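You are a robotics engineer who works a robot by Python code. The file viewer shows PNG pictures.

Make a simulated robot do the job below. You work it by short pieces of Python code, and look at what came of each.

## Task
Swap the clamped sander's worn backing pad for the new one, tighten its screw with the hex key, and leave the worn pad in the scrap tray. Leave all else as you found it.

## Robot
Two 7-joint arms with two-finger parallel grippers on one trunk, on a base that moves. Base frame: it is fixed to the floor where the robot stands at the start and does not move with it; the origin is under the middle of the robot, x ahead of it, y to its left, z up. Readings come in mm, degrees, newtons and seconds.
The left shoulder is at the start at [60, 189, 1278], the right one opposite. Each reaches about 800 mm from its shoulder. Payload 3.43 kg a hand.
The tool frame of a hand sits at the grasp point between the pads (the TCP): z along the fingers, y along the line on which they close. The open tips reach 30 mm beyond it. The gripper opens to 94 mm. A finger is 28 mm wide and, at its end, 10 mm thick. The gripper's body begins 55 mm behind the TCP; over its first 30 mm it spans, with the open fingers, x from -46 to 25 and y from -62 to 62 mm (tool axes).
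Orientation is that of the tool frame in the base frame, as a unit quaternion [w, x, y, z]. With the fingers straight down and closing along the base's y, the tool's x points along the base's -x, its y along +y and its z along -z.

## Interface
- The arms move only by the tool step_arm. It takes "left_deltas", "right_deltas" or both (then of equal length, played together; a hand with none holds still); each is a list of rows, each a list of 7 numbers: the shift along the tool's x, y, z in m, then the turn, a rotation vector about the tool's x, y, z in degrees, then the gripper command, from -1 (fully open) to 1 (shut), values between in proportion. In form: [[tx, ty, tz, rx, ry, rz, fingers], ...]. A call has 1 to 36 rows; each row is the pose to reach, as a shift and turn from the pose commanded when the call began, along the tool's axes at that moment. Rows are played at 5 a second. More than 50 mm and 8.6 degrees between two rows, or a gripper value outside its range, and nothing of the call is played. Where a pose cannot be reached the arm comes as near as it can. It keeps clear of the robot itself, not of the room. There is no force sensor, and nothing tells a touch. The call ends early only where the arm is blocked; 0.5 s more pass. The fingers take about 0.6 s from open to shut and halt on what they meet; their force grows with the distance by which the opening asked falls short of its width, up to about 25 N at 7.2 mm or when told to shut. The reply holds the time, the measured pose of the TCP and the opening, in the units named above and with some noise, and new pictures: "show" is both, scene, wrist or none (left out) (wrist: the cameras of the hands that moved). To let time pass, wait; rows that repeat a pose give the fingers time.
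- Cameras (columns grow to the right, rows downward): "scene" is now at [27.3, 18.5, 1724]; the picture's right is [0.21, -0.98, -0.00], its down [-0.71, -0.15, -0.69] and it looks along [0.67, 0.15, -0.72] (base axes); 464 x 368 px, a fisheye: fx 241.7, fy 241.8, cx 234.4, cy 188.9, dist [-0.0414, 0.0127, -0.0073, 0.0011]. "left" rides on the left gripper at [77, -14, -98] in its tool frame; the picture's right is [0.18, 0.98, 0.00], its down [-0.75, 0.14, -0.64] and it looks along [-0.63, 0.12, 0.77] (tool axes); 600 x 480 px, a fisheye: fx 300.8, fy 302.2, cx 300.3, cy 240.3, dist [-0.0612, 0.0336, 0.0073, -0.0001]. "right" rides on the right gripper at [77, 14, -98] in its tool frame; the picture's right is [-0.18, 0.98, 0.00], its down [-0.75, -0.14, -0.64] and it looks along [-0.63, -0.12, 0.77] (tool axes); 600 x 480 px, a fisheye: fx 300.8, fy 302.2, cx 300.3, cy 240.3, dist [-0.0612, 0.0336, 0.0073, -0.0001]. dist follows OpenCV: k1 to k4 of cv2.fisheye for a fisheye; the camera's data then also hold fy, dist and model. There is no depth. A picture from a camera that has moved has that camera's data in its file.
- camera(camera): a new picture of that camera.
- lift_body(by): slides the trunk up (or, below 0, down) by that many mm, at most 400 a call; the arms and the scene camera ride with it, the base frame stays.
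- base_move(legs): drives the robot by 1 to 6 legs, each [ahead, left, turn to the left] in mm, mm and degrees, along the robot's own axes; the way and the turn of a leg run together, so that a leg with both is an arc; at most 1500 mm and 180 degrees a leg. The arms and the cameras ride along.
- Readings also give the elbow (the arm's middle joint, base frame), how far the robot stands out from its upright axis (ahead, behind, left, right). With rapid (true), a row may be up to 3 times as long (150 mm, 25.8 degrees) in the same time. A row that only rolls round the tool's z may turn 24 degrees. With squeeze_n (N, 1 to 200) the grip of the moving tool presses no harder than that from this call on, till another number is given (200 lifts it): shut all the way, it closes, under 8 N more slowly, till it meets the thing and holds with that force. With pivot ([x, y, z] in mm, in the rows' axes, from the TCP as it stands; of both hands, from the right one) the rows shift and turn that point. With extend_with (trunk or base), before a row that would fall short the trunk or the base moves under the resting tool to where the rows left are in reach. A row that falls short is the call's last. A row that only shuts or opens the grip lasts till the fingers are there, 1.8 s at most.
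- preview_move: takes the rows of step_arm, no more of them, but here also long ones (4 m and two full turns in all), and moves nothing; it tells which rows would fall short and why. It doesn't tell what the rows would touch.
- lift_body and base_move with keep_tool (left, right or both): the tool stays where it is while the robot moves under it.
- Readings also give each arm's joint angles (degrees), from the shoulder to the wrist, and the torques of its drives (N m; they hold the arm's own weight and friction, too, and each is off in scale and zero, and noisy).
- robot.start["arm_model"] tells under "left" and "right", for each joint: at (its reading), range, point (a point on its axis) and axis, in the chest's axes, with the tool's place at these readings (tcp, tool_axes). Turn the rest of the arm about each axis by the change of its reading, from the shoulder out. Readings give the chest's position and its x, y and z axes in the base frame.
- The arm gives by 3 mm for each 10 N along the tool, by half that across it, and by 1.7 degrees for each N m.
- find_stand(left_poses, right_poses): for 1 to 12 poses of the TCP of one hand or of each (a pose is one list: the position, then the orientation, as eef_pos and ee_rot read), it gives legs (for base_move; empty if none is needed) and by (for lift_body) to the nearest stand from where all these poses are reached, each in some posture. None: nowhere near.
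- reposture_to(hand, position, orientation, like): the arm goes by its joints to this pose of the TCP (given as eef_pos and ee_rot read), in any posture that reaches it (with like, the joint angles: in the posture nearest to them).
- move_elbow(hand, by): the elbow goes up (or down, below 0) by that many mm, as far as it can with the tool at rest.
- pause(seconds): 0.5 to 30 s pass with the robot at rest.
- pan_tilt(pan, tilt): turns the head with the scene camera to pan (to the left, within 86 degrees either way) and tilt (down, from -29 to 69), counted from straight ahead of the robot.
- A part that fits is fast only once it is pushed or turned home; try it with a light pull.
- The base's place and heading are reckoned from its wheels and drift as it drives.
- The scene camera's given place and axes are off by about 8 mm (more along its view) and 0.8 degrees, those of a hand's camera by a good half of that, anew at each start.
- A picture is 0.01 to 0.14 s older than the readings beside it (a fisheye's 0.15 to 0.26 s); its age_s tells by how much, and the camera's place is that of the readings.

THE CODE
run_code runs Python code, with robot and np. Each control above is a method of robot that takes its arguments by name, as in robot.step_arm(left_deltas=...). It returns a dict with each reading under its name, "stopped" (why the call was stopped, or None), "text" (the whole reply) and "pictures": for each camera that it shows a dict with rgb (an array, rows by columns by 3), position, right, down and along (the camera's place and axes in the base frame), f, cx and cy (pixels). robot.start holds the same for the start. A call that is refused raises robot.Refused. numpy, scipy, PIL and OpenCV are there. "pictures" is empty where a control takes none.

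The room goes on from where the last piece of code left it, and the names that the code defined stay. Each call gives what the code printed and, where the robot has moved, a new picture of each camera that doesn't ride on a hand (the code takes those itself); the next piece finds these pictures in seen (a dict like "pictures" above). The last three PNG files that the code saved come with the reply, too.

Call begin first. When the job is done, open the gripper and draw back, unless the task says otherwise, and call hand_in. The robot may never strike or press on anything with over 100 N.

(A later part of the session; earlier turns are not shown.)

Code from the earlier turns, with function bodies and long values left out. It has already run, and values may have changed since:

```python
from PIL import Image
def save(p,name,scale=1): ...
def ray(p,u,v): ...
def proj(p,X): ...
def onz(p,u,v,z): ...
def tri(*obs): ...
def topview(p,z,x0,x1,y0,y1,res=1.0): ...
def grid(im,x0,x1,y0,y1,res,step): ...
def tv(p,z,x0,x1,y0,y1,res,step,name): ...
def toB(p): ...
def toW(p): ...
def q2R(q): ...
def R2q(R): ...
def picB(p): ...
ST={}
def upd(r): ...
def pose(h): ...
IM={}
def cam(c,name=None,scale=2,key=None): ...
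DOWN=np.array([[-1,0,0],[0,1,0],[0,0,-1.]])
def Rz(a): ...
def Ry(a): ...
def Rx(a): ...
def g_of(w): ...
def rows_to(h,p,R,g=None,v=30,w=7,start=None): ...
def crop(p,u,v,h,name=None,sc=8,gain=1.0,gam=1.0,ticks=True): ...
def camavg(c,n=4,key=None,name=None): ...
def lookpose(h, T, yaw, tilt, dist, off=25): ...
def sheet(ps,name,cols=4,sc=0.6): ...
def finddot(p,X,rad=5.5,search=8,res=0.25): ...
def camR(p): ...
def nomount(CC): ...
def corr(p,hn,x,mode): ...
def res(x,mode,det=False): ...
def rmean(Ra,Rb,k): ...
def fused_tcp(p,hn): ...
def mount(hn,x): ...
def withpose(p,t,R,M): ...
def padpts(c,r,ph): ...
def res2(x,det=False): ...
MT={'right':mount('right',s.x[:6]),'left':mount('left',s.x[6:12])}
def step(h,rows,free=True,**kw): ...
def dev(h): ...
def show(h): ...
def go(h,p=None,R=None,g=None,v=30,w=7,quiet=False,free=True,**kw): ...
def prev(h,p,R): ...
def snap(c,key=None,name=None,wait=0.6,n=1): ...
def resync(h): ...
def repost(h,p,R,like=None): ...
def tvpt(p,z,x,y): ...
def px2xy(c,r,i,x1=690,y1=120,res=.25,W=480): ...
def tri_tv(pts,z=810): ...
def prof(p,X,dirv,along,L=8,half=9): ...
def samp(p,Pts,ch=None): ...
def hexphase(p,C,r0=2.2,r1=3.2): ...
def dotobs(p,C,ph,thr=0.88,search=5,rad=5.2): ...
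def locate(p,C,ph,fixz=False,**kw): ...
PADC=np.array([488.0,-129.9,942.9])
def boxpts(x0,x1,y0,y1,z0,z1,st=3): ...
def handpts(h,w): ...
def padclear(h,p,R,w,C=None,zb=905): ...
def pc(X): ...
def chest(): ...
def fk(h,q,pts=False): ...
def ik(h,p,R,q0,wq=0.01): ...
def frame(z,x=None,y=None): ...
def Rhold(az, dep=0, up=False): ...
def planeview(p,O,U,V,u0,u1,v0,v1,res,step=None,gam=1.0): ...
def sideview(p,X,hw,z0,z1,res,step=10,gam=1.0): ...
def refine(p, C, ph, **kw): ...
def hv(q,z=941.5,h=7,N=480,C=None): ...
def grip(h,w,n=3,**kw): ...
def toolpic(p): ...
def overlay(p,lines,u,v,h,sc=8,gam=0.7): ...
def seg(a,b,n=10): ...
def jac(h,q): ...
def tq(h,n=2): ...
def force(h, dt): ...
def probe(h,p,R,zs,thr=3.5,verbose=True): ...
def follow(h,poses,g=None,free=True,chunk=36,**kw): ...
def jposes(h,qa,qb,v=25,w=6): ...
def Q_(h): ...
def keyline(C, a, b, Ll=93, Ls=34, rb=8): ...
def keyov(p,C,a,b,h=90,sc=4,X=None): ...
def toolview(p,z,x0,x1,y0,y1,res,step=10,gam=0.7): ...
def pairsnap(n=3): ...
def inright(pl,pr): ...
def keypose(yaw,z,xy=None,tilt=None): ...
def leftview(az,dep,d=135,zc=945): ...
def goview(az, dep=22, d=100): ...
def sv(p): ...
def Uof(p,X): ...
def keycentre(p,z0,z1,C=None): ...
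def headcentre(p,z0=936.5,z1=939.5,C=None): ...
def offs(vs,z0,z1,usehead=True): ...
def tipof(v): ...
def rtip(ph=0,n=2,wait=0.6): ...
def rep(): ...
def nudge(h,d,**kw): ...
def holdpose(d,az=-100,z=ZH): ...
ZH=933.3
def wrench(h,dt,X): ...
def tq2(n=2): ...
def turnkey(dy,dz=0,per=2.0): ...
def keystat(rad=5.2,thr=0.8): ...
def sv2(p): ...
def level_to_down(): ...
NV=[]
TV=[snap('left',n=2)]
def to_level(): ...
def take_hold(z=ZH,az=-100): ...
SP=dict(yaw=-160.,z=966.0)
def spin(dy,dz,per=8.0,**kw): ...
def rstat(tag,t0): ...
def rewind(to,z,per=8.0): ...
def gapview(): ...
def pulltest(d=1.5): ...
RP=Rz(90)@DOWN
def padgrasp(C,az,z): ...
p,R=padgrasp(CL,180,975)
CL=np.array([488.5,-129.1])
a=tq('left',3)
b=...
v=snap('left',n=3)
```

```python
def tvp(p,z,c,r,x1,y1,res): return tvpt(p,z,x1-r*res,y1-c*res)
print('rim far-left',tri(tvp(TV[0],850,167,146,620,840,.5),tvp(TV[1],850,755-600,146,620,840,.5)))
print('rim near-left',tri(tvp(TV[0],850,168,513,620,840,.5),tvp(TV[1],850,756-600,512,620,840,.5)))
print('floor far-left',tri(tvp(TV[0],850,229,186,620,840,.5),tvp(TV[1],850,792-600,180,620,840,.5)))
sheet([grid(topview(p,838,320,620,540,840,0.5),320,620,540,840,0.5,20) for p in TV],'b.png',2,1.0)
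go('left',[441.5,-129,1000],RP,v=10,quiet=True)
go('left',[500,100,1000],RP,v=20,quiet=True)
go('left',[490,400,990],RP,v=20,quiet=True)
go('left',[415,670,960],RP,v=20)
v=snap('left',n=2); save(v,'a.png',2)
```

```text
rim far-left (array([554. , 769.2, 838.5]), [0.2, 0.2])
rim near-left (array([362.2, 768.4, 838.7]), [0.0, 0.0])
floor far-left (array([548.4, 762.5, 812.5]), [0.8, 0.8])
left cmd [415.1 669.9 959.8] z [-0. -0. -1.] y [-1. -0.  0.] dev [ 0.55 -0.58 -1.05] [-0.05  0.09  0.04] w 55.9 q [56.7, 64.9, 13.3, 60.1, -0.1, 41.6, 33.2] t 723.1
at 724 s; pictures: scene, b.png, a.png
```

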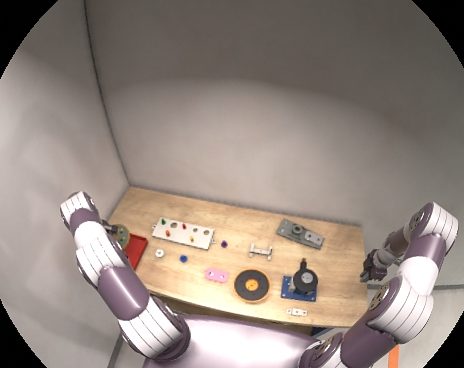

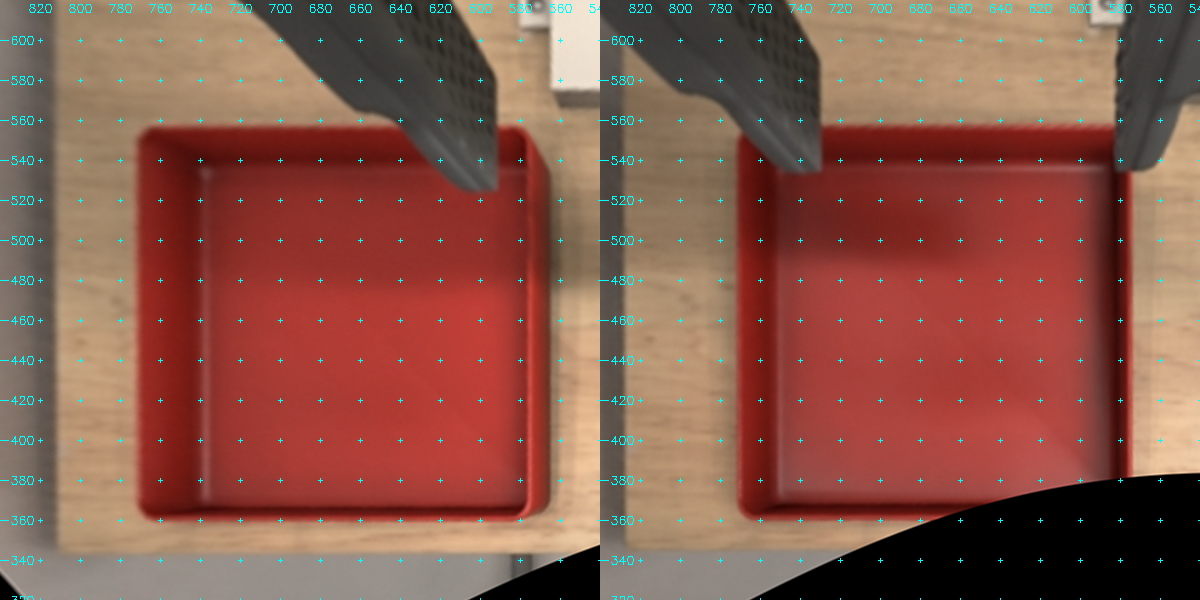

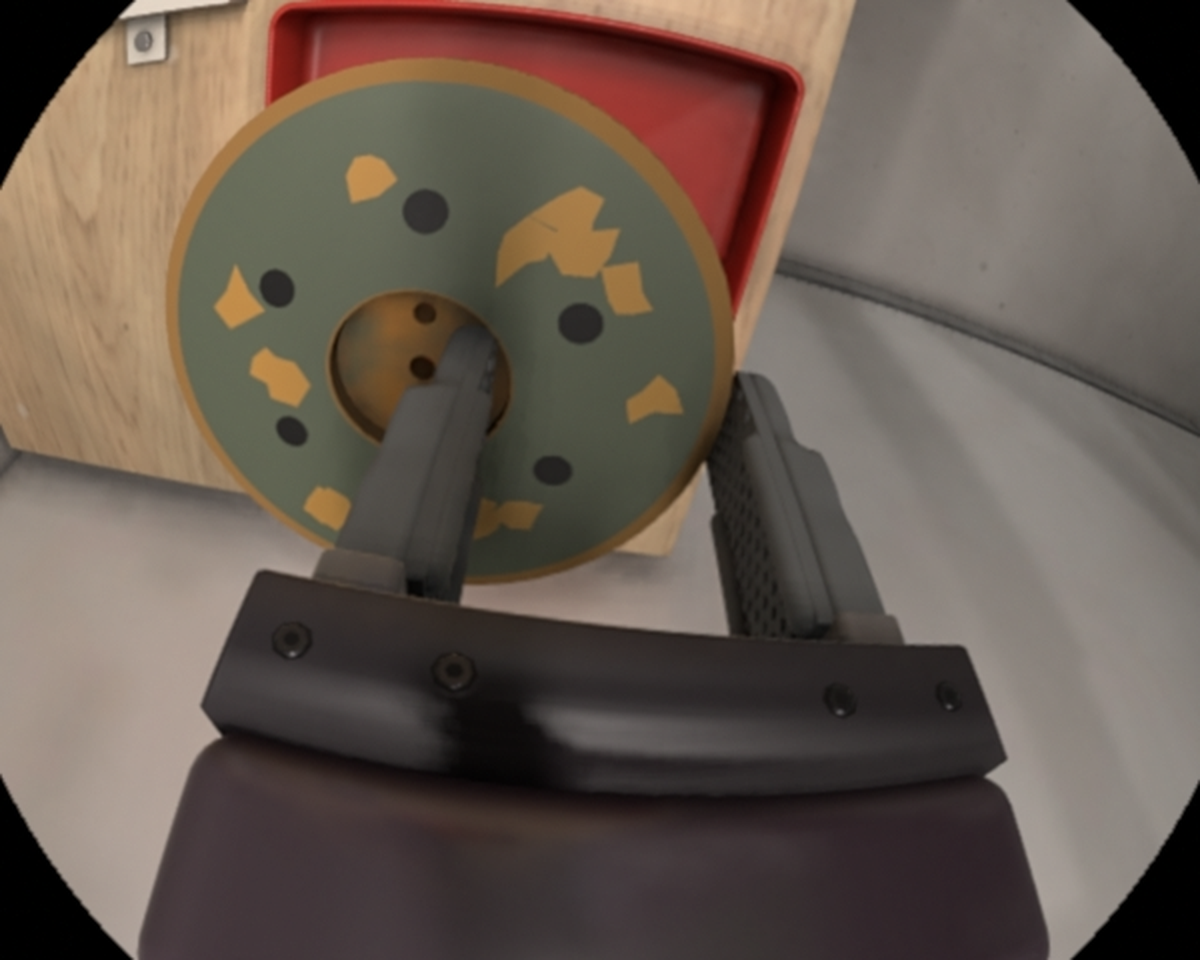

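```python
go('left',[418,673,890],RP,v=12,quiet=True); a=tq('left',2)
go('left',[418,673,860],RP,v=6,free=False); b=tq('left',2); print(force('left',b-a).round(1))
o=probe('left',[418,673],RP,np.arange(853,838,-1.),thr=1.8)
v=snap('left',n=2); save(v,'a.png',2)
```

```text
left cmd [418. 673. 860.] z [ 0.  0. -1.] y [-1.  0.  0.] dev [ 0.5   1.05 -0.8 ] [-0.   -0.   -0.05] w 55.9 q [56.8, 84.3, 10.0, 45.1, 0.3, 40.6, 32.9] t 727.2
[ 0.4  0.8 -1.3]
853.0 [ 1.68 -1.4  -0.7 ] [ 0.11  0.41 -0.05 -0.1  -0.02 -0.01  0.02] [-0.2 -0.8  1.2]
852.0 [-0.09 -0.68 -1.2 ] [ 0.    0.1  -0.11 -0.2  -0.01 -0.02  0.02] [-0.4 -0.5  0.6]
851.0 [-0.47  0.31 -0.7 ] [ 0.12 -0.28  0.02  0.08 -0.    0.   -0.02] [ 0.5  0.3 -0.8]
850.0 [-0.43 -0.05 -0.4 ] [ 0.    0.   -0.14 -0.12 -0.02 -0.01  0.  ] [-0.2 -0.3  0.2]
849.0 [-0.48 -0.13 -0.3 ] [ 0.25 -0.32 -0.22  0.09 -0.   -0.01  0.02] [ 0.6  0.1 -0.9]
848.0 [ 1.62 -0.46 -1.1 ] [ 0.17  0.03 -0.4  -0.27 -0.01  0.04  0.05] [-0.2 -0.8  0.4]
847.0 [ 0.72 -0.44 -0.5 ] [ 0.13  0.02 -0.23 -0.11 -0.01  0.02  0.02] [ 0.  -0.4  0.2]
846.0 [1.38 0.8  0.2 ] [ 0.26 -0.07 -0.1  -0.06 -0.01 -0.01 -0.01] [ 0.3 -0.4 -0.1]
845.0 [ 0.26 -1.09  0.4 ] [-0.01  0.59 -0.01 -0.24  0.02 -0.02 -0.01] [-0.7 -1.   1.9]
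at 740 s; pictures: scene, a.png
```

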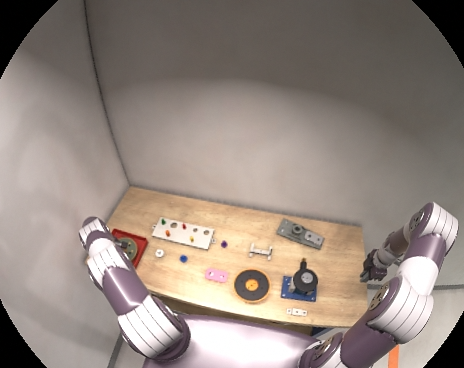

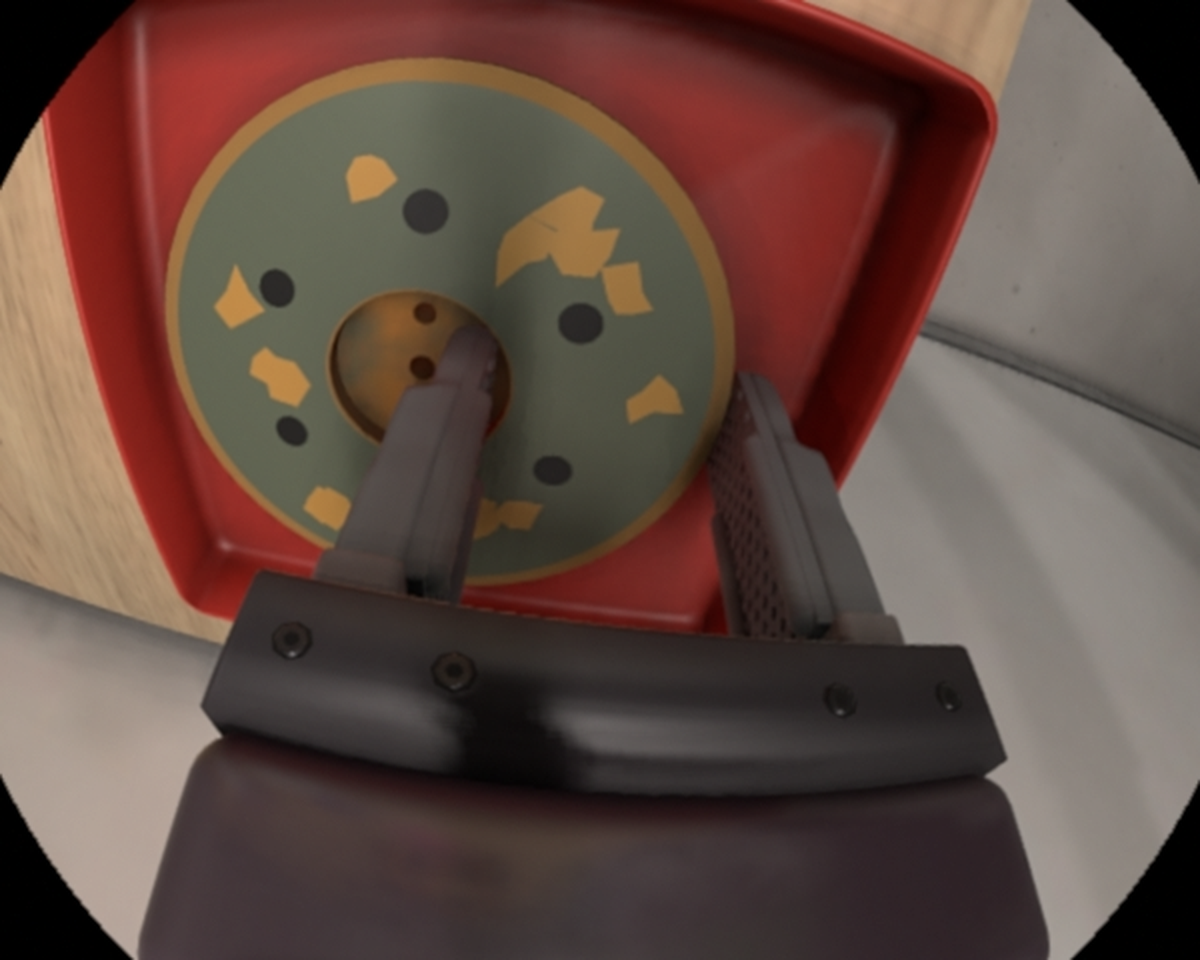

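```python
a=tq('left',2); go('left',[418,673,844],RP,free=False,quiet=True); b=tq('left',2); print(force('left',b-a).round(1))
go('left',[418,673,844.8],RP,free=False,quiet=True)
print(grip('left',63,n=4))
go('left',[418,673,870],RP,v=6,free=False,quiet=True)
go('left',[430,660,980],RP,v=20)
save(snap('left'),'a.png',1.5)
go('left',[490,400,1000],RP,quiet=True); go('left',[500,100,1010],Rz(30)@DOWN,quiet=True)
grip('left',80)
SPV=[]
for yw,pp in [(0,[490,-125,985]),(-70,[490,-125,985]),(-140,[490,-125,985]),(0,[490,-125,985]),(70,[485,-125,985]),(110,[480,-125,985])]:
    go('left',pp,Rz(yw)@DOWN,quiet=True); SPV.append(snap('left',n=3))
sheet([grid(topview(p,925.5,458,518,-160,-100,0.125),458,518,-160,-100,0.125,10) for p in SPV],'b.png',3,1.0)
```

```text
[ 0.2 -0.8  2. ]
63.0
left cmd [430.  659.9 980.1] z [ 0.  0. -1.] y [-1. -0.  0.] dev [-0.02 -0.64  0.87] [0.   0.   0.04] w 63.0 q [54.8, 61.4, 14.2, 61.8, 0.3, 42.6, 34.9] t 745.6
at 773 s; pictures: scene, a.png, b.png
```

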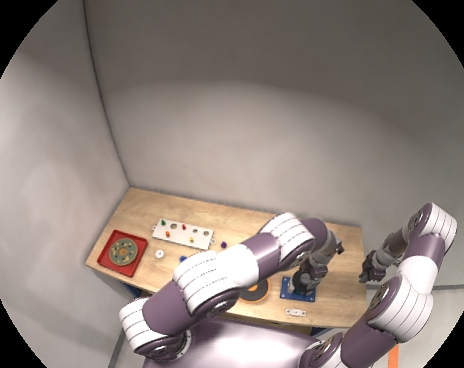

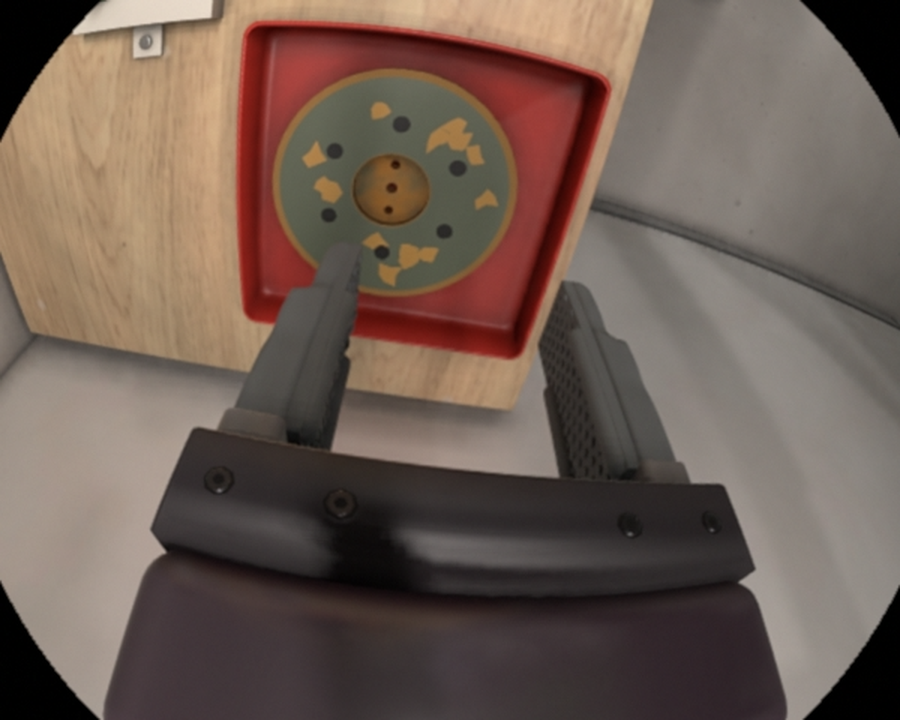

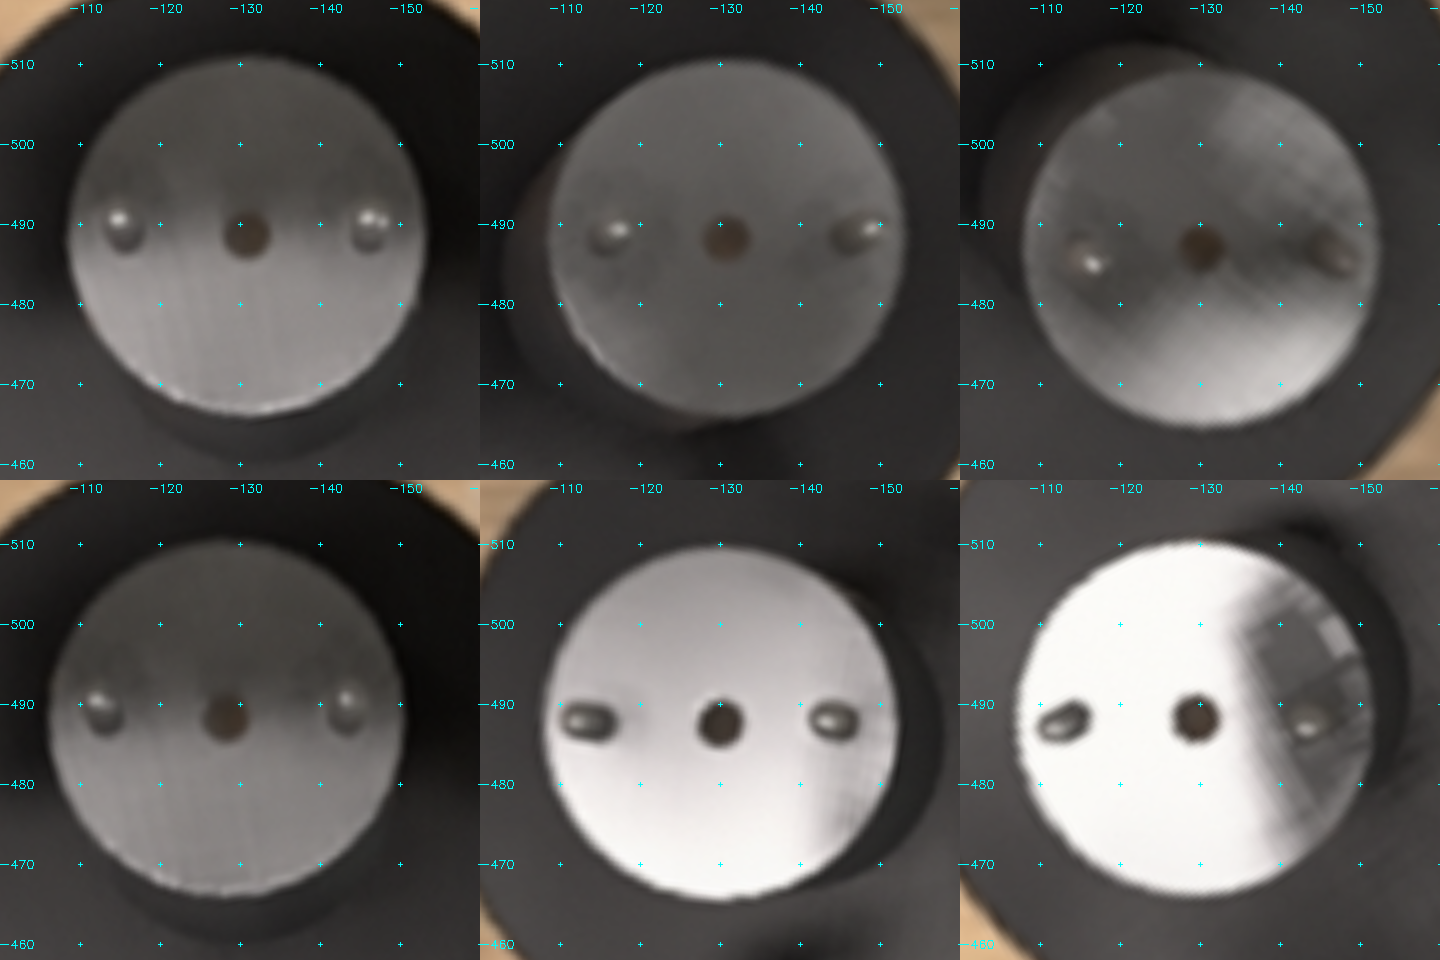

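```python
def holes(p,C,ang,search=4):
    out=[]
    for s,rad in((0,3.2),(1,2.8),(-1,2.8)):
        X=np.array(C)+s*15*np.array([np.cos(np.radians(ang)),np.sin(np.radians(ang)),0])
        try: uv,sc,Y=finddot(p,X,rad=rad,search=search,res=0.15); out.append((s,uv,sc,Y))
        except Exception as e: pass
    return out
HO=[holes(p,[457.5,70,835],-40) for p in NV[:4]]
Hs=[]
for k in range(3):
    X,e=tri(*[(p,*h[k][1]) for p,h in zip(NV[:4],HO)]); print(X,e,[round(h[k][2],2) for h in HO]); Hs.append(X)
d=Hs[1]-Hs[2]; NANG=np.degrees(np.arctan2(d[1],d[0])); NC=np.mean(Hs,0); print(NANG,np.linalg.norm(d),NC)
grip('left',66)
go('left',[440,20,1020],Rz(120)@DOWN,quiet=True)
GAZ=NANG+260
go('left',*padgrasp(NC,GAZ,930),v=15)
go('left',*padgrasp(NC,GAZ,884),v=8)
v=snap('left',n=3); vc=withpose(v,*v['cmd'],MT['left'])
for q in(v,vc): print([(s,round(sc,2),Y.round(1)) for s,uv,sc,Y in holes(q,NC,NANG)])
save(v,'a.png',2)
```

```text
[457.4  70.4 836.9] [0.4, 0.4, 0.7, 0.4] [0.97, 0.98, 0.98, 0.99]
[468.9  60.7 837.2] [0.3, 0.4, 0.6, 0.3] [0.9, 0.93, 0.93, 0.94]
[445.7  80.1 836.9] [0.4, 0.3, 0.7, 0.4] [0.93, 0.96, 0.97, 0.95]
-39.902600262021004 30.243842348484744 [457.33333333  70.4        837.        ]
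left cmd [421.5  40.3 929.9] z [-0.  0. -1.] y [-0.765 -0.644  0.   ] dev [ 0.71  1.52 -0.44] [0.06 0.08 0.02] w 66.2 q [-34.9, 41.8, 38.8, 89.7, -0.1, 9.8, 164.9] t 777.1
left cmd [421.4  40.3 884. ] z [-0.  0. -1.] y [-0.765 -0.644  0.   ] dev [0.39 1.09 0.35] [0.06 0.08 0.02] w 66.2 q [-35.0, 50.2, 39.4, 83.5, -0.1, 7.0, 165.0] t 778.6
[(0, 0.54, array([458.4,  69.8, 837. ])), (1, 0.96, array([469.7,  60.3, 837. ])), (-1, 0.36, array([434.1,  75.1, 837. ]))]
[(0, 0.54, array([458.4,  69.4, 837. ])), (1, 0.96, array([469.8,  59.9, 837. ])), (-1, 0.34, array([444.7,  84.8, 837. ]))]
at 779 s; pictures: scene, a.png
```

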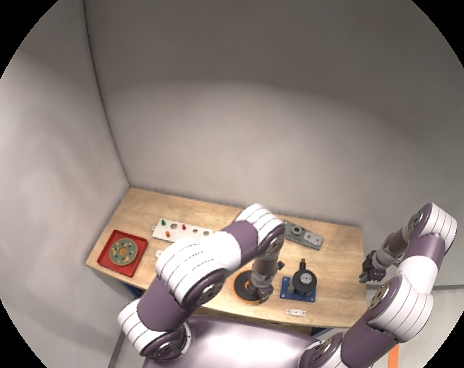

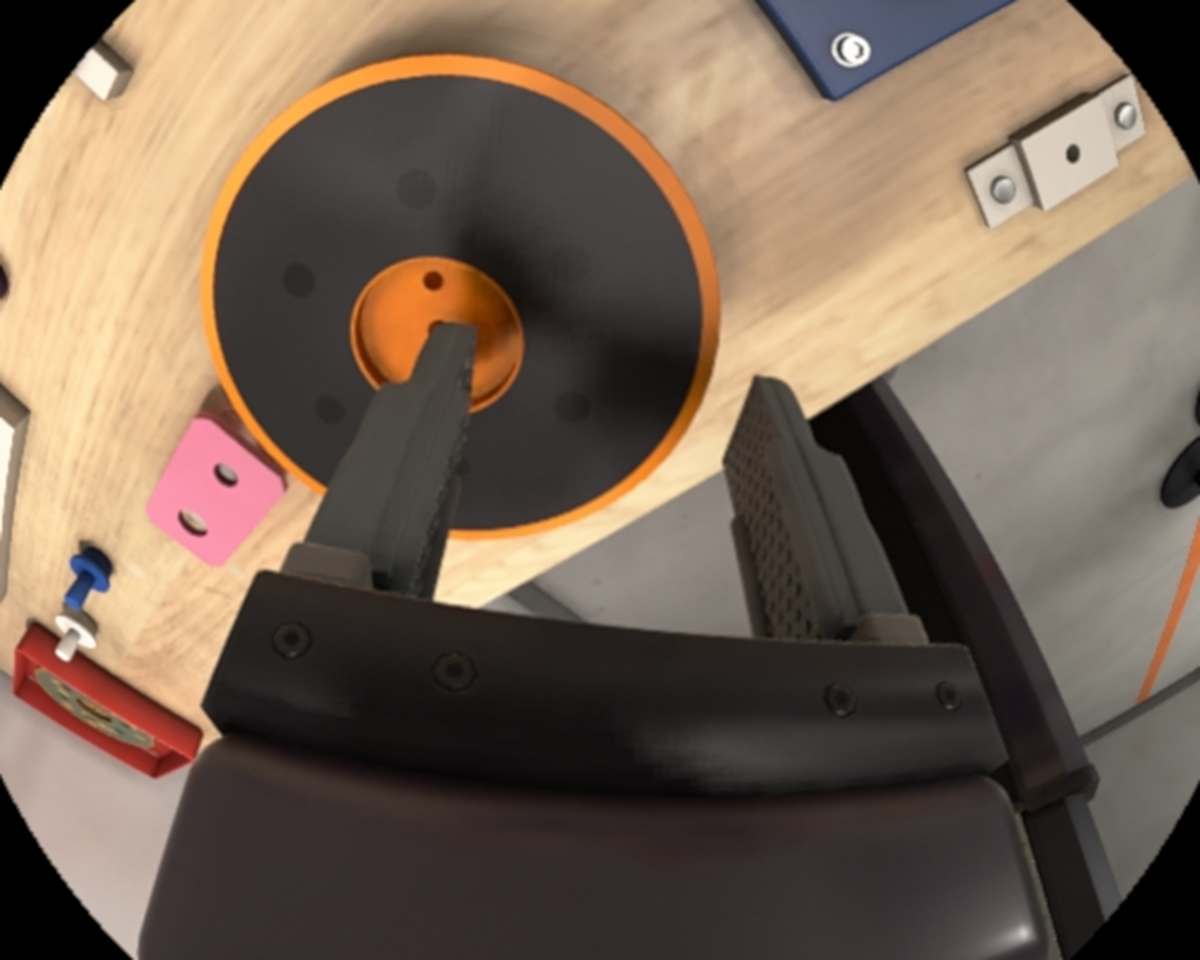

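```python
NCc=np.array([458.1,69.7])
p,R=padgrasp(NCc,GAZ,875)
o=probe('left',p,R,np.arange(870,858,-1.),thr=2.0)
zc=o[-1][0]+o[-1][1]/3.8; print('contact',zc)
```

```text
870.0 [0.22 0.64 0.3 ] [-0.03 -0.04  0.28 -0.17 -0.04 -0.03 -0.01] [-0.   0.1  0.4]
869.0 [ 1.04  1.11 -0.4 ] [ 0.24  0.04 -0.18 -0.09  0.03  0.01 -0.01] [-0.6 -0.4  0.3]
868.0 [ 0.48  0.5  -0.  ] [-0.03  0.22  0.14  0.07 -0.02 -0.01  0.  ] [0.1 0.  0.6]
867.0 [0.83 0.08 0.4 ] [ 0.02  0.05 -0.   -0.12 -0.04 -0.02  0.01] [-0.2  0.1  0.5]
866.0 [ 1.45 -0.25 -1.1 ] [ 0.27 -0.11 -0.   -0.11 -0.01  0.01 -0.02] [-0.5 -0.6 -0.1]
865.0 [ 0.97  0.35 -0.7 ] [ 0.07 -0.01  0.33  0.32  0.02  0.05 -0.03] [ 0.6 -0.6 -0.8]
864.0 [0.92 0.26 0.3 ] [-0.04  1.18  0.89  0.34  0.01  0.06 -0.02] [ 0.4 -0.1  3. ]
contact 864.7935687111368
at 789 s; pictures: scene
```

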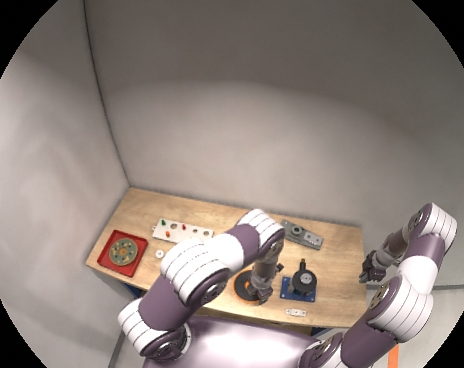

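```python
go('left',*padgrasp(NCc,GAZ,865.4),free=False,quiet=True); a=tq('left',3)
print(grip('left',0,n=5)); b=tq('left',3); print('close',force('left',b-a).round(1))
IM['new_seated']=snap('left',n=3)
for z in (867,870,874,880,890):
    go('left',*padgrasp(NCc,GAZ,z),v=2,free=False,quiet=True); b=tq('left',2); print(z,force('left',b-a).round(1),ST['left_grip_width'])
    if force('left',b-a)[2]<-8: break
v=snap('left',n=4); IM['new_held']=v
Image.fromarray(np.hstack([toolview(IM[k],29.3,-30,30,-77,-17,0.125,10,0.8) for k in('worn_seated','new_seated','new_held')])).save('a.png')
for k,ang in(('worn_seated',0),('new_held',-10),('new_seated',-10)):
    print(k,[(s,round(sc,2),Y.round(2)) for s,uv,sc,Y in holes(toolpic(IM[k]),[0,-47,29.3],ang,3)])
```

```text
55.7
close [ 0.6 -1.6  0.2]
867 [ 0.6  0.  -2.4] 55.6
870 [ 0.1 -0.7 -1.8] 55.4
874 [-0.  -0.7 -1.9] 55.4
880 [ 0.4 -0.6 -2.1] 55.4
890 [ 0.2 -0.5 -1. ] 55.4
worn_seated [(0, 0.9, array([ -0.05, -46.99,  29.3 ])), (1, 0.76, array([ 14.97, -47.01,  29.3 ])), (-1, 0.3, array([-16. , -47.5,  29.3]))]
new_held [(0, 0.9, array([ -0.04, -47.39,  29.3 ])), (1, 0.96, array([ 14.9 , -49.76,  29.3 ])), (-1, 0.26, array([-15.79, -46.21,  29.3 ]))]
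new_seated [(0, 0.91, array([ -0.01, -47.32,  29.3 ])), (1, 0.96, array([ 14.9 , -49.75,  29.3 ])), (-1, 0.37, array([-15.01, -45.94,  29.3 ]))]
at 800 s; pictures: scene, a.png
```

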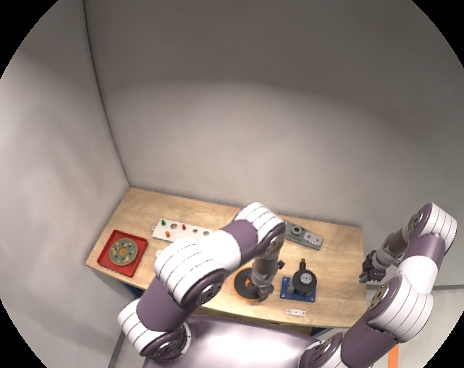

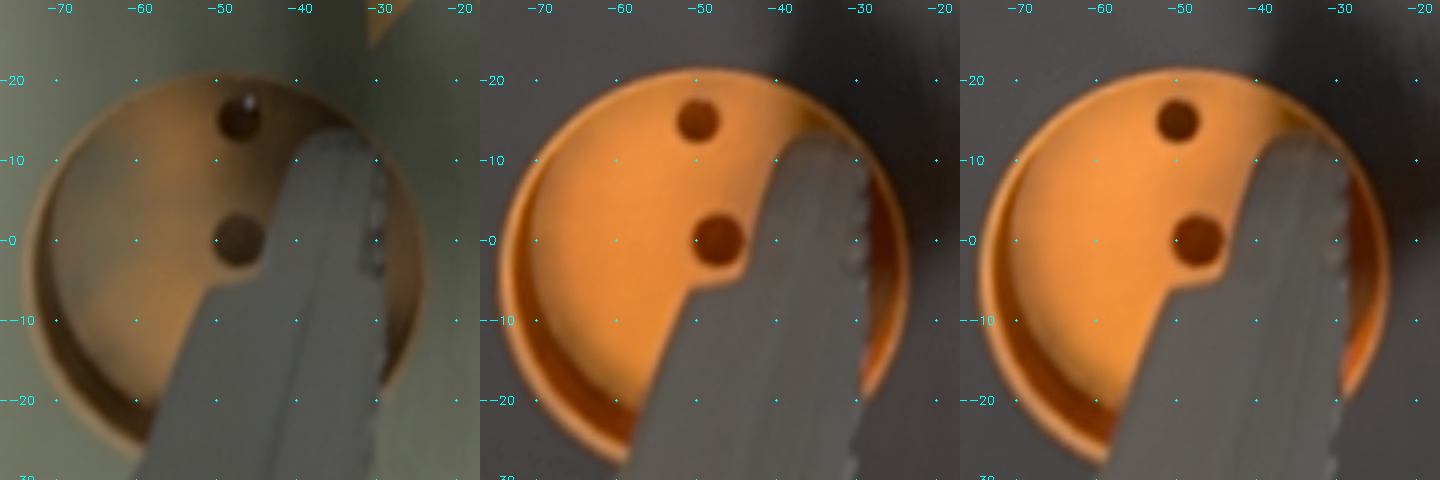

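```python
PADT=np.array([0,-47.3,0.]); PSI=80.8
def padpose(xy,z,psi):
    R=Rz(psi)@DOWN; return np.array([xy[0],xy[1],z])-R@PADT,R
go('left',*padgrasp(NCc,GAZ,1005),v=15,quiet=True)
go('left',*padpose(CL,1005,PSI),v=20,quiet=True)
go('left',*padpose(CL,985,PSI),v=8,quiet=True)
go('left',*padpose(CL,977,PSI),v=3,free=False)
v=snap('left',n=3)
ref=withpose(IM['worn_seated'],np.array([PADC[0]-47,PADC[1],965.6]),RP,MT['left'])
def cmpref(v):
    vc=withpose(v,*v['cmd'],MT['left'])
    a=topview(ref,812,340,480,-230,-90,0.25); b=topview(vc,812,340,480,-230,-90,0.25); return a,b
a,b=cmpref(v); Image.fromarray(np.hstack([grid(i,340,480,-230,-90,0.25,20) for i in(a,b)])).save('a.png')
```

```text
left cmd [ 441.8 -121.5  977. ] z [-0.  0. -1.] y [-0.987  0.16   0.   ] dev [0.33 0.2  0.2 ] [-0.15  0.05  0.12] w 55.4 q [-49.8, 52.8, 23.4, 69.3, 0.1, 34.2, 130.4] t 806.5
at 807 s; pictures: scene, a.png
```

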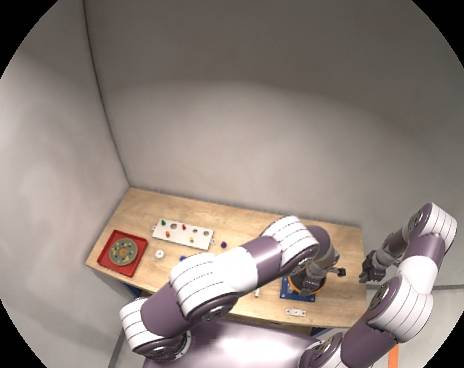

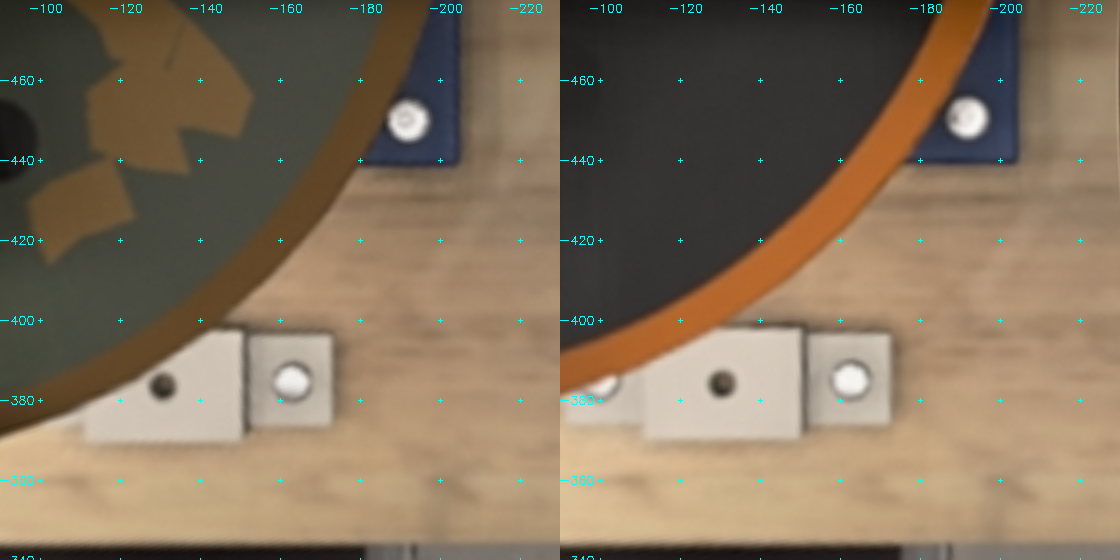

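```python
CL2=np.array([488.55,-129.6]); p,R=padpose(CL2,975,PSI)
o=probe('left',p,R,np.arange(973,962,-1.),thr=3.0)
v=snap('left',n=4); IM['new_on']=v
Image.fromarray(np.hstack([toolview(IM[k],29.3,-30,30,-77,-17,0.125,10,0.7) for k in('worn_seated','new_held','new_on')])).save('a.png')
```

```text
973.0 [-1.32  0.88  1.  ] [ 0.28  0.11  0.12 -0.14  0.    0.01  0.  ] [-0.6 -0.1  0.5]
972.0 [1.23 0.76 0.1 ] [ 0.12  0.18  0.16 -0.12 -0.03 -0.03  0.05] [-0.4  0.1  0.7]
971.0 [1.   0.55 0.7 ] [ 0.13  0.07  0.17 -0.13  0.01  0.    0.03] [-0.3  0.   0.4]
970.0 [-0.43  0.85 -1.6 ] [ 0.34 -0.21 -0.02  0.05  0.01  0.    0.01] [-0.3 -0.7 -0.6]
969.0 [-1.5   0.75  0.4 ] [ 0.07  0.13  0.21 -0.19 -0.04 -0.02  0.04] [-0.4  0.2  0.7]
968.0 [ 0.31 -0.11 -0.9 ] [ 0.2  -0.15  0.19 -0.1   0.01  0.    0.01] [-0.2 -0.3 -0.2]
967.0 [-0.52  0.68 -0.7 ] [ 0.02 -0.11  0.18  0.08 -0.03 -0.04  0.02] [ 0.2 -0.3 -0.3]
966.0 [ 0.31 -0.11  0.4 ] [ 0.05 -0.13  0.15 -0.29  0.08 -0.03 -0.  ] [-0.3  0.2  0.2]
965.0 [0.71 0.02 1.3 ] [ 0.56  0.14 -0.13 -0.3  -0.03 -0.11 -0.01] [-1.5  0.   0.9]
964.0 [ 0.58 -0.02  2.1 ] [-0.06  1.37  1.12  0.29  0.16 -0.18 -0.09] [-0.3  0.6  3.6]
at 820 s; pictures: scene, a.png
```

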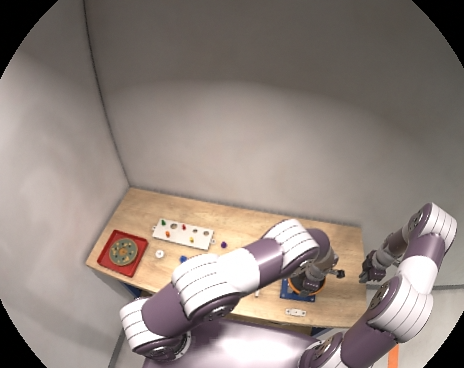

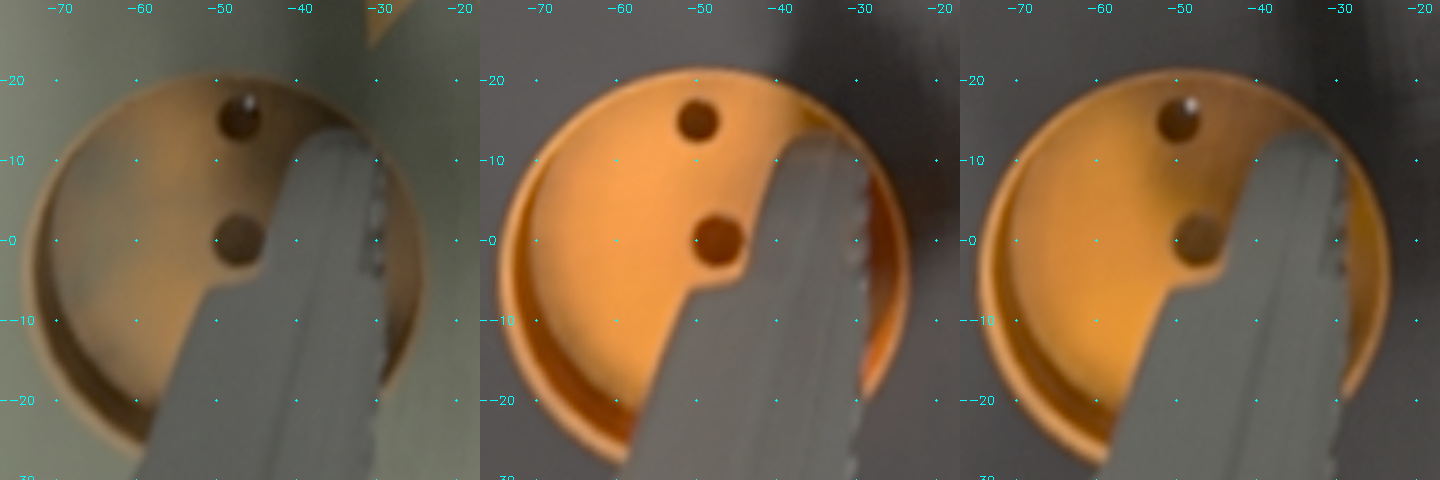

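```python
go('left',*padpose(CL2,965.2,PSI),free=False,quiet=True)
print(grip('left',64,n=4))
go('left',*padpose(CL2,985,PSI),v=5,free=False,quiet=True)
go('left',[485,-125,1000],Rz(70)@DOWN,quiet=True)
v=snap('left',n=3); a=grid(topview(v,936,458,518,-160,-100,0.125),458,518,-160,-100,0.125,10)
go('left',[520,130,1040],DOWN,quiet=True)
grip('left',36); to_level()
go('left',*holdpose(165,z=960),quiet=True); go('left',*holdpose(140,z=912),quiet=True,v=12)
pl=snap('left',n=3); Image.fromarray(sideview(pl,PADC,110,890,970,0.2,10,0.7)).save('b.png')
Image.fromarray(a).save('a.png')
go('left',*holdpose(150,z=950),quiet=True)
TL0=take_hold()
```

```text
63.5
left cmd [ 488.  110. 1030.] z [ 0.    -0.985 -0.174] y [-0.     0.174 -0.985] dev [ 0.63  0.74 -0.2 ] [-0.07 -0.07 -0.03] w 35.5 q [11.5, 66.0, 17.2, 93.0, -102.4, -80.8, 93.5] t 830.1
left cmd [502.2 -49.1 933.3] z [-0.174 -0.985  0.   ] y [ 0.  0. -1.] dev [ 0.38 -0.46 -0.2 ] [0.16 0.2  0.28] w 35.5 q [-12.4, 98.4, 8.1, 57.0, -87.6, -89.3, 106.6] t 839.1
advance [-0.2  0.1 -0.5]
16.1
close [-0.04  0.13  0.1  -0.2  -0.08  0.03  0.01] [-0.1  0.2  0.4]
at 842 s; pictures: scene, b.png, a.png
```

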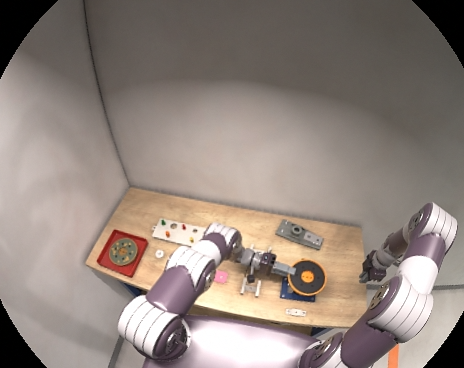

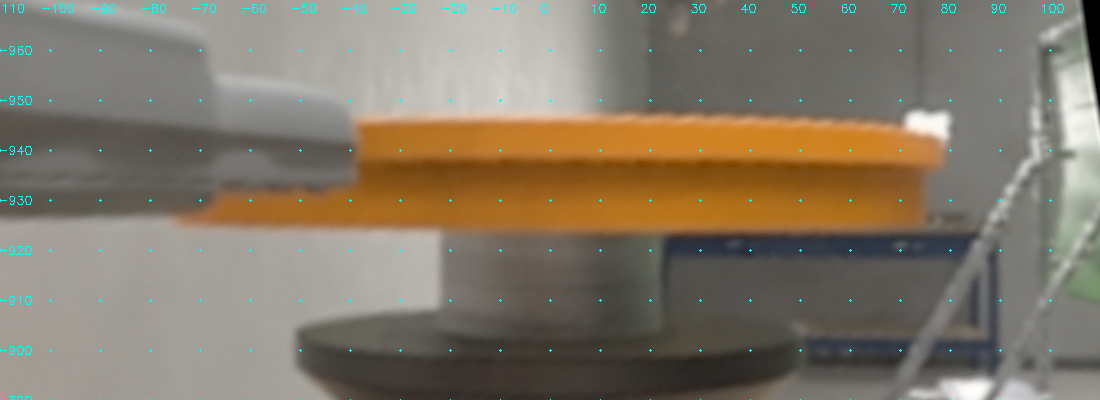

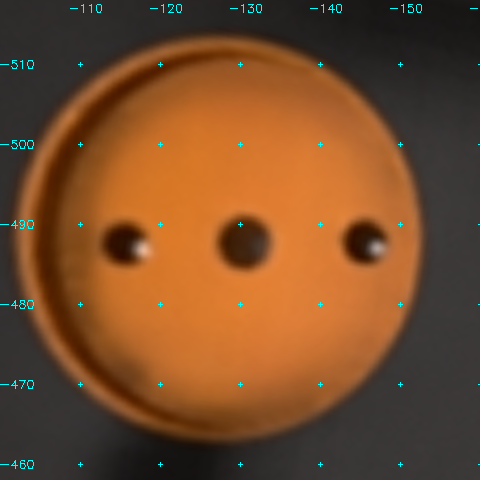

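```python
go('right',[488,-129.4,1030],Rz(160)@DOWN,v=20,quiet=True)
SP.update(yaw=160.,z=1030.)
go('right',[488,-129.4,1000],None,v=8,quiet=True); go('right',[488,-129.4,995.1],None,v=2,free=False); SP['z']=995.1
pl=snap('left',n=3); v=snap('right',n=4,wait=0)
def fixl(p,ref): return withpose(p,*ref['T'],MT['left'])
a=sideview(IM['scr_a'],PADC,20,935,995,0.1,5,0.6); b=sideview(fixl(pl,IM['scr_a']),PADC,20,935,995,0.1,5,0.6)
vc=withpose(v,*v['cmd'],MT['right'])
print([(s,round(sc,2),Y.round(2)) for s,uv,sc,Y in holes(vc,[488,-130,936.5],90,3)])
Image.fromarray(np.hstack([a,b,grid(topview(vc,936.5,458,518,-160,-100,0.1),458,518,-160,-100,0.1,10)])).save('a.png')
```

```text
right cmd [ 488.  -129.4  995.1] z [-0.  0. -1.] y [-0.342 -0.94  -0.   ] dev [-0.17  0.58 -0.8 ] [ 0.04 -0.15  0.05] w 9.1 q [-1.2, 30.4, 37.2, 96.2, 0.2, 16.0, -158.9] t 847.8
[(0, 0.78, array([ 487.8 , -129.34,  936.5 ])), (1, 0.45, array([ 489.48, -115.39,  936.5 ])), (-1, 0.69, array([ 488.06, -144.6 ,  936.5 ]))]
at 848 s; pictures: scene, a.png
```

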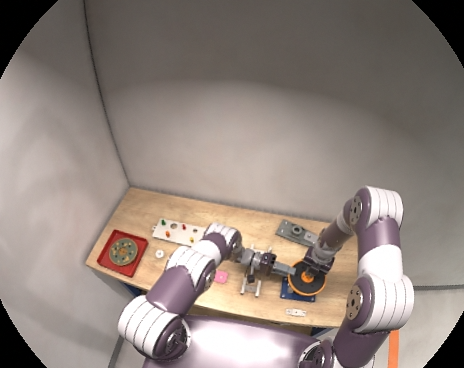

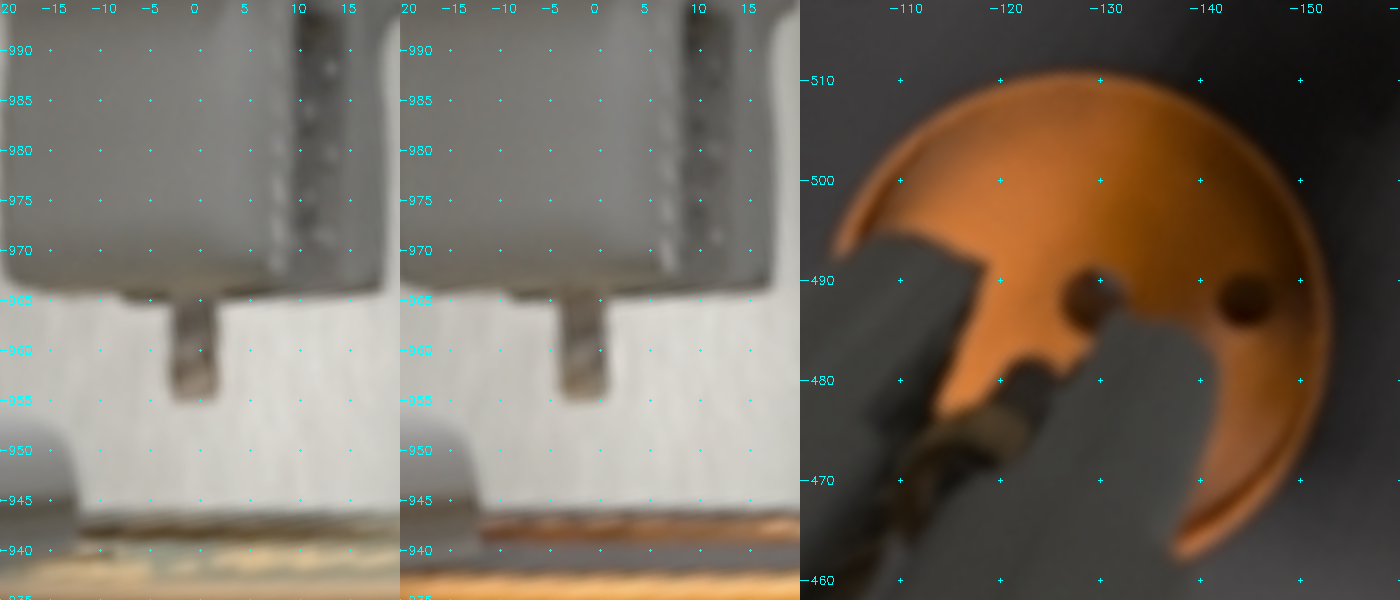

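```python
SXY=np.array([487.9,-129.5])
go('right',[*SXY,982],None,v=3,free=False,quiet=True)
o=probe('right',SXY,Rz(160)@DOWN,np.arange(978,964,-1.),thr=2.5); SP['z']=o[-1][0]
```

```text
978.0 [-0.53  0.03 -1.6 ] [-0.07 -0.21  0.03  0.02  0.02 -0.02 -0.01] [ 0.2 -0.2 -0.6]
977.0 [-1.27 -0.71 -1.4 ] [ 0.21  0.02  0.06 -0.03 -0.05 -0.03  0.03] [-0.1  0.6  0.2]
976.0 [-0.84  0.3  -1.5 ] [-0.03  0.06  0.06 -0.09 -0.    0.    0.01] [-0.2 -0.1  0.4]
975.0 [-0.84  0.3  -0.5 ] [ 0.06  0.05 -0.05 -0.06 -0.01  0.03  0.01] [-0.2  0.2  0.2]
974.0 [ 0.21  0.99 -0.1 ] [-0.03 -0.    0.07 -0.19 -0.05 -0.02  0.02] [-0.3 -0.1  0.5]
973.0 [-0.57 -1.31 -1.4 ] [-0.31 -0.17  0.11  0.07 -0.02 -0.02  0.03] [ 0.3 -0.9 -0.5]
972.0 [-0.8   0.17 -1.4 ] [-0.09 -0.    0.11 -0.03 -0.01 -0.01  0.  ] [-0.  -0.2  0.1]
971.0 [ 0.07 -0.75 -0.6 ] [ 0.04 -0.    0.18 -0.09 -0.02 -0.02  0.04] [-0.1  0.1  0.3]
970.0 [-0.53  0.03 -2.  ] [ 0.01 -0.1   0.17 -0.03 -0.02  0.    0.02] [ 0.1  0.  -0.1]
969.0 [ 0.54  0.13 -0.8 ] [ 0.   -0.03  0.01  0.02 -0.03 -0.03  0.02] [ 0.   0.  -0.1]
968.0 [-1.11  0.22 -1.2 ] [ 0.08 -0.12  0.09  0.04  0.    0.   -0.  ] [ 0.2  0.2 -0.4]
967.0 [ 0.32  0.14 -0.6 ] [ 0.55 -0.62 -0.31 -0.07 -0.15 -0.01  0.06] [ 0.2  1.6 -1.9]
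966.0 [0.27 0.05 0.4 ] [ 0.84  0.71  0.64  0.03 -0.03 -0.17 -0.01] [-0.5  2.4  2.7]
at 865 s; pictures: scene
```

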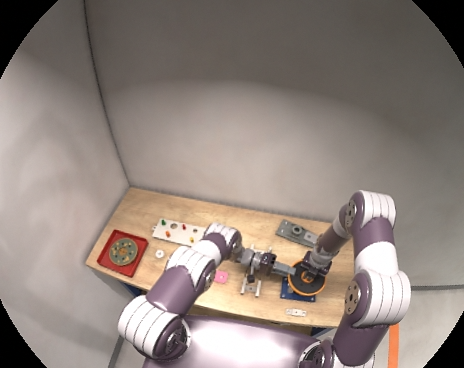

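```python
spin(1e-3,0.3); tr0=tq('right',2)
for i in range(4):
    spin(-80,-0.17); rstat('in',tr0)
print('pull',pulltest(1.0),pulltest(1.0)); spin(1e-3,-1.6); rstat('back',tr0)
```

```text
in z 966.1 F [ 0.5  0.5 -3.4] t7 0.00 w 9.0 dev [0.77 0.12 0.07] [0.21 0.1  0.03]
in z 966.0 F [ 3.5 -1.9 -4.4] t7 0.01 w 8.8 dev [0.63 0.08 0.04] [-0.03 -0.11  0.04]
in z 965.8 F [ 0.5  0.2 -2.4] t7 -0.01 w 8.8 dev [ 0.15  0.45 -1.29] [ 0.07 -0.09  0.1 ]
in z 965.6 F [ 0.6  0.6 -3.5] t7 0.01 w 8.7 dev [ 0.15  0.45 -1.22] [ 0.01  0.11 -0.04]
pull -0.6564635542990525 -3.962799095274009
back z 966.0 F [ 0.3 -2.9 -2.4] t7 0.02 w 8.7 dev [ 0.15  0.45 -1.62] [0.12 0.11 0.21]
at 880 s; pictures: scene
```

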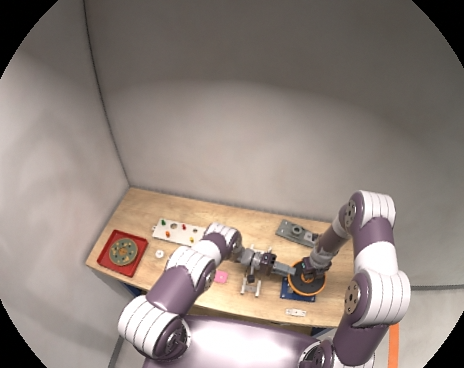

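```python
SV=[]; seated=False
for k in range(4):
    grip('right',14,n=3); rewind(100,967.1); SV.append(gapview()); rewind(160,967.1)
    tr0=tq('right',2); grip('right',0,n=3)
    for i in range(2):
        spin(-160,-0.445); t=rstat('in%d'%k,tr0)
        if abs((t-tr0)[6])>0.12: seated=True; break
    if seated: break
print(seated,SP)
sheet(SV,'a.png',4,1.0)
```

```text
in0 z 966.7 F [ 0.1  1.3 -0.6] t7 -0.10 w 8.8 dev [-0.68  1.02 -0.36] [ 0.36  0.03 -0.07]
in0 z 966.2 F [-0.1  1.4 -0.1] t7 -0.07 w 8.7 dev [ 1.08  0.07 -0.31] [ 0.24  0.1  -0.04]
in1 z 966.7 F [ 1.  -2.1 -1.1] t7 -0.04 w 8.8 dev [ 0.16 -0.57 -0.46] [-0.11  0.03 -0.07]
in1 z 966.2 F [-0.1  1.5  2.4] t7 0.01 w 8.7 dev [-0.07 -0.79 -0.51] [ 0.24  0.1  -0.55]
in2 z 966.7 F [ 4.   0.2 -2.8] t7 0.01 w 8.5 dev [ 0.89 -0.28 -0.66] [ 0.11 -0.5  -0.29]
in2 z 966.2 F [ 0.6  1.8 -1.5] t7 -0.05 w 8.3 dev [ 0.71 -0.41 -0.61] [ 0.11 -0.01  0.21]
in3 z 966.7 F [ 3.5  0.5 -1.1] t7 -0.04 w 8.8 dev [ 0.17 -0.35 -0.96] [ 0.06 -0.25 -0.43]
in3 z 966.2 F [-0.1  3.5  0.2] t7 -0.04 w 8.8 dev [ 0.56  0.8  -0.11] [ 0.33 -0.14 -0.15]
False {'yaw': -160.0, 'z': np.float64(966.2099999999999)}
at 968 s; pictures: scene, a.png
```

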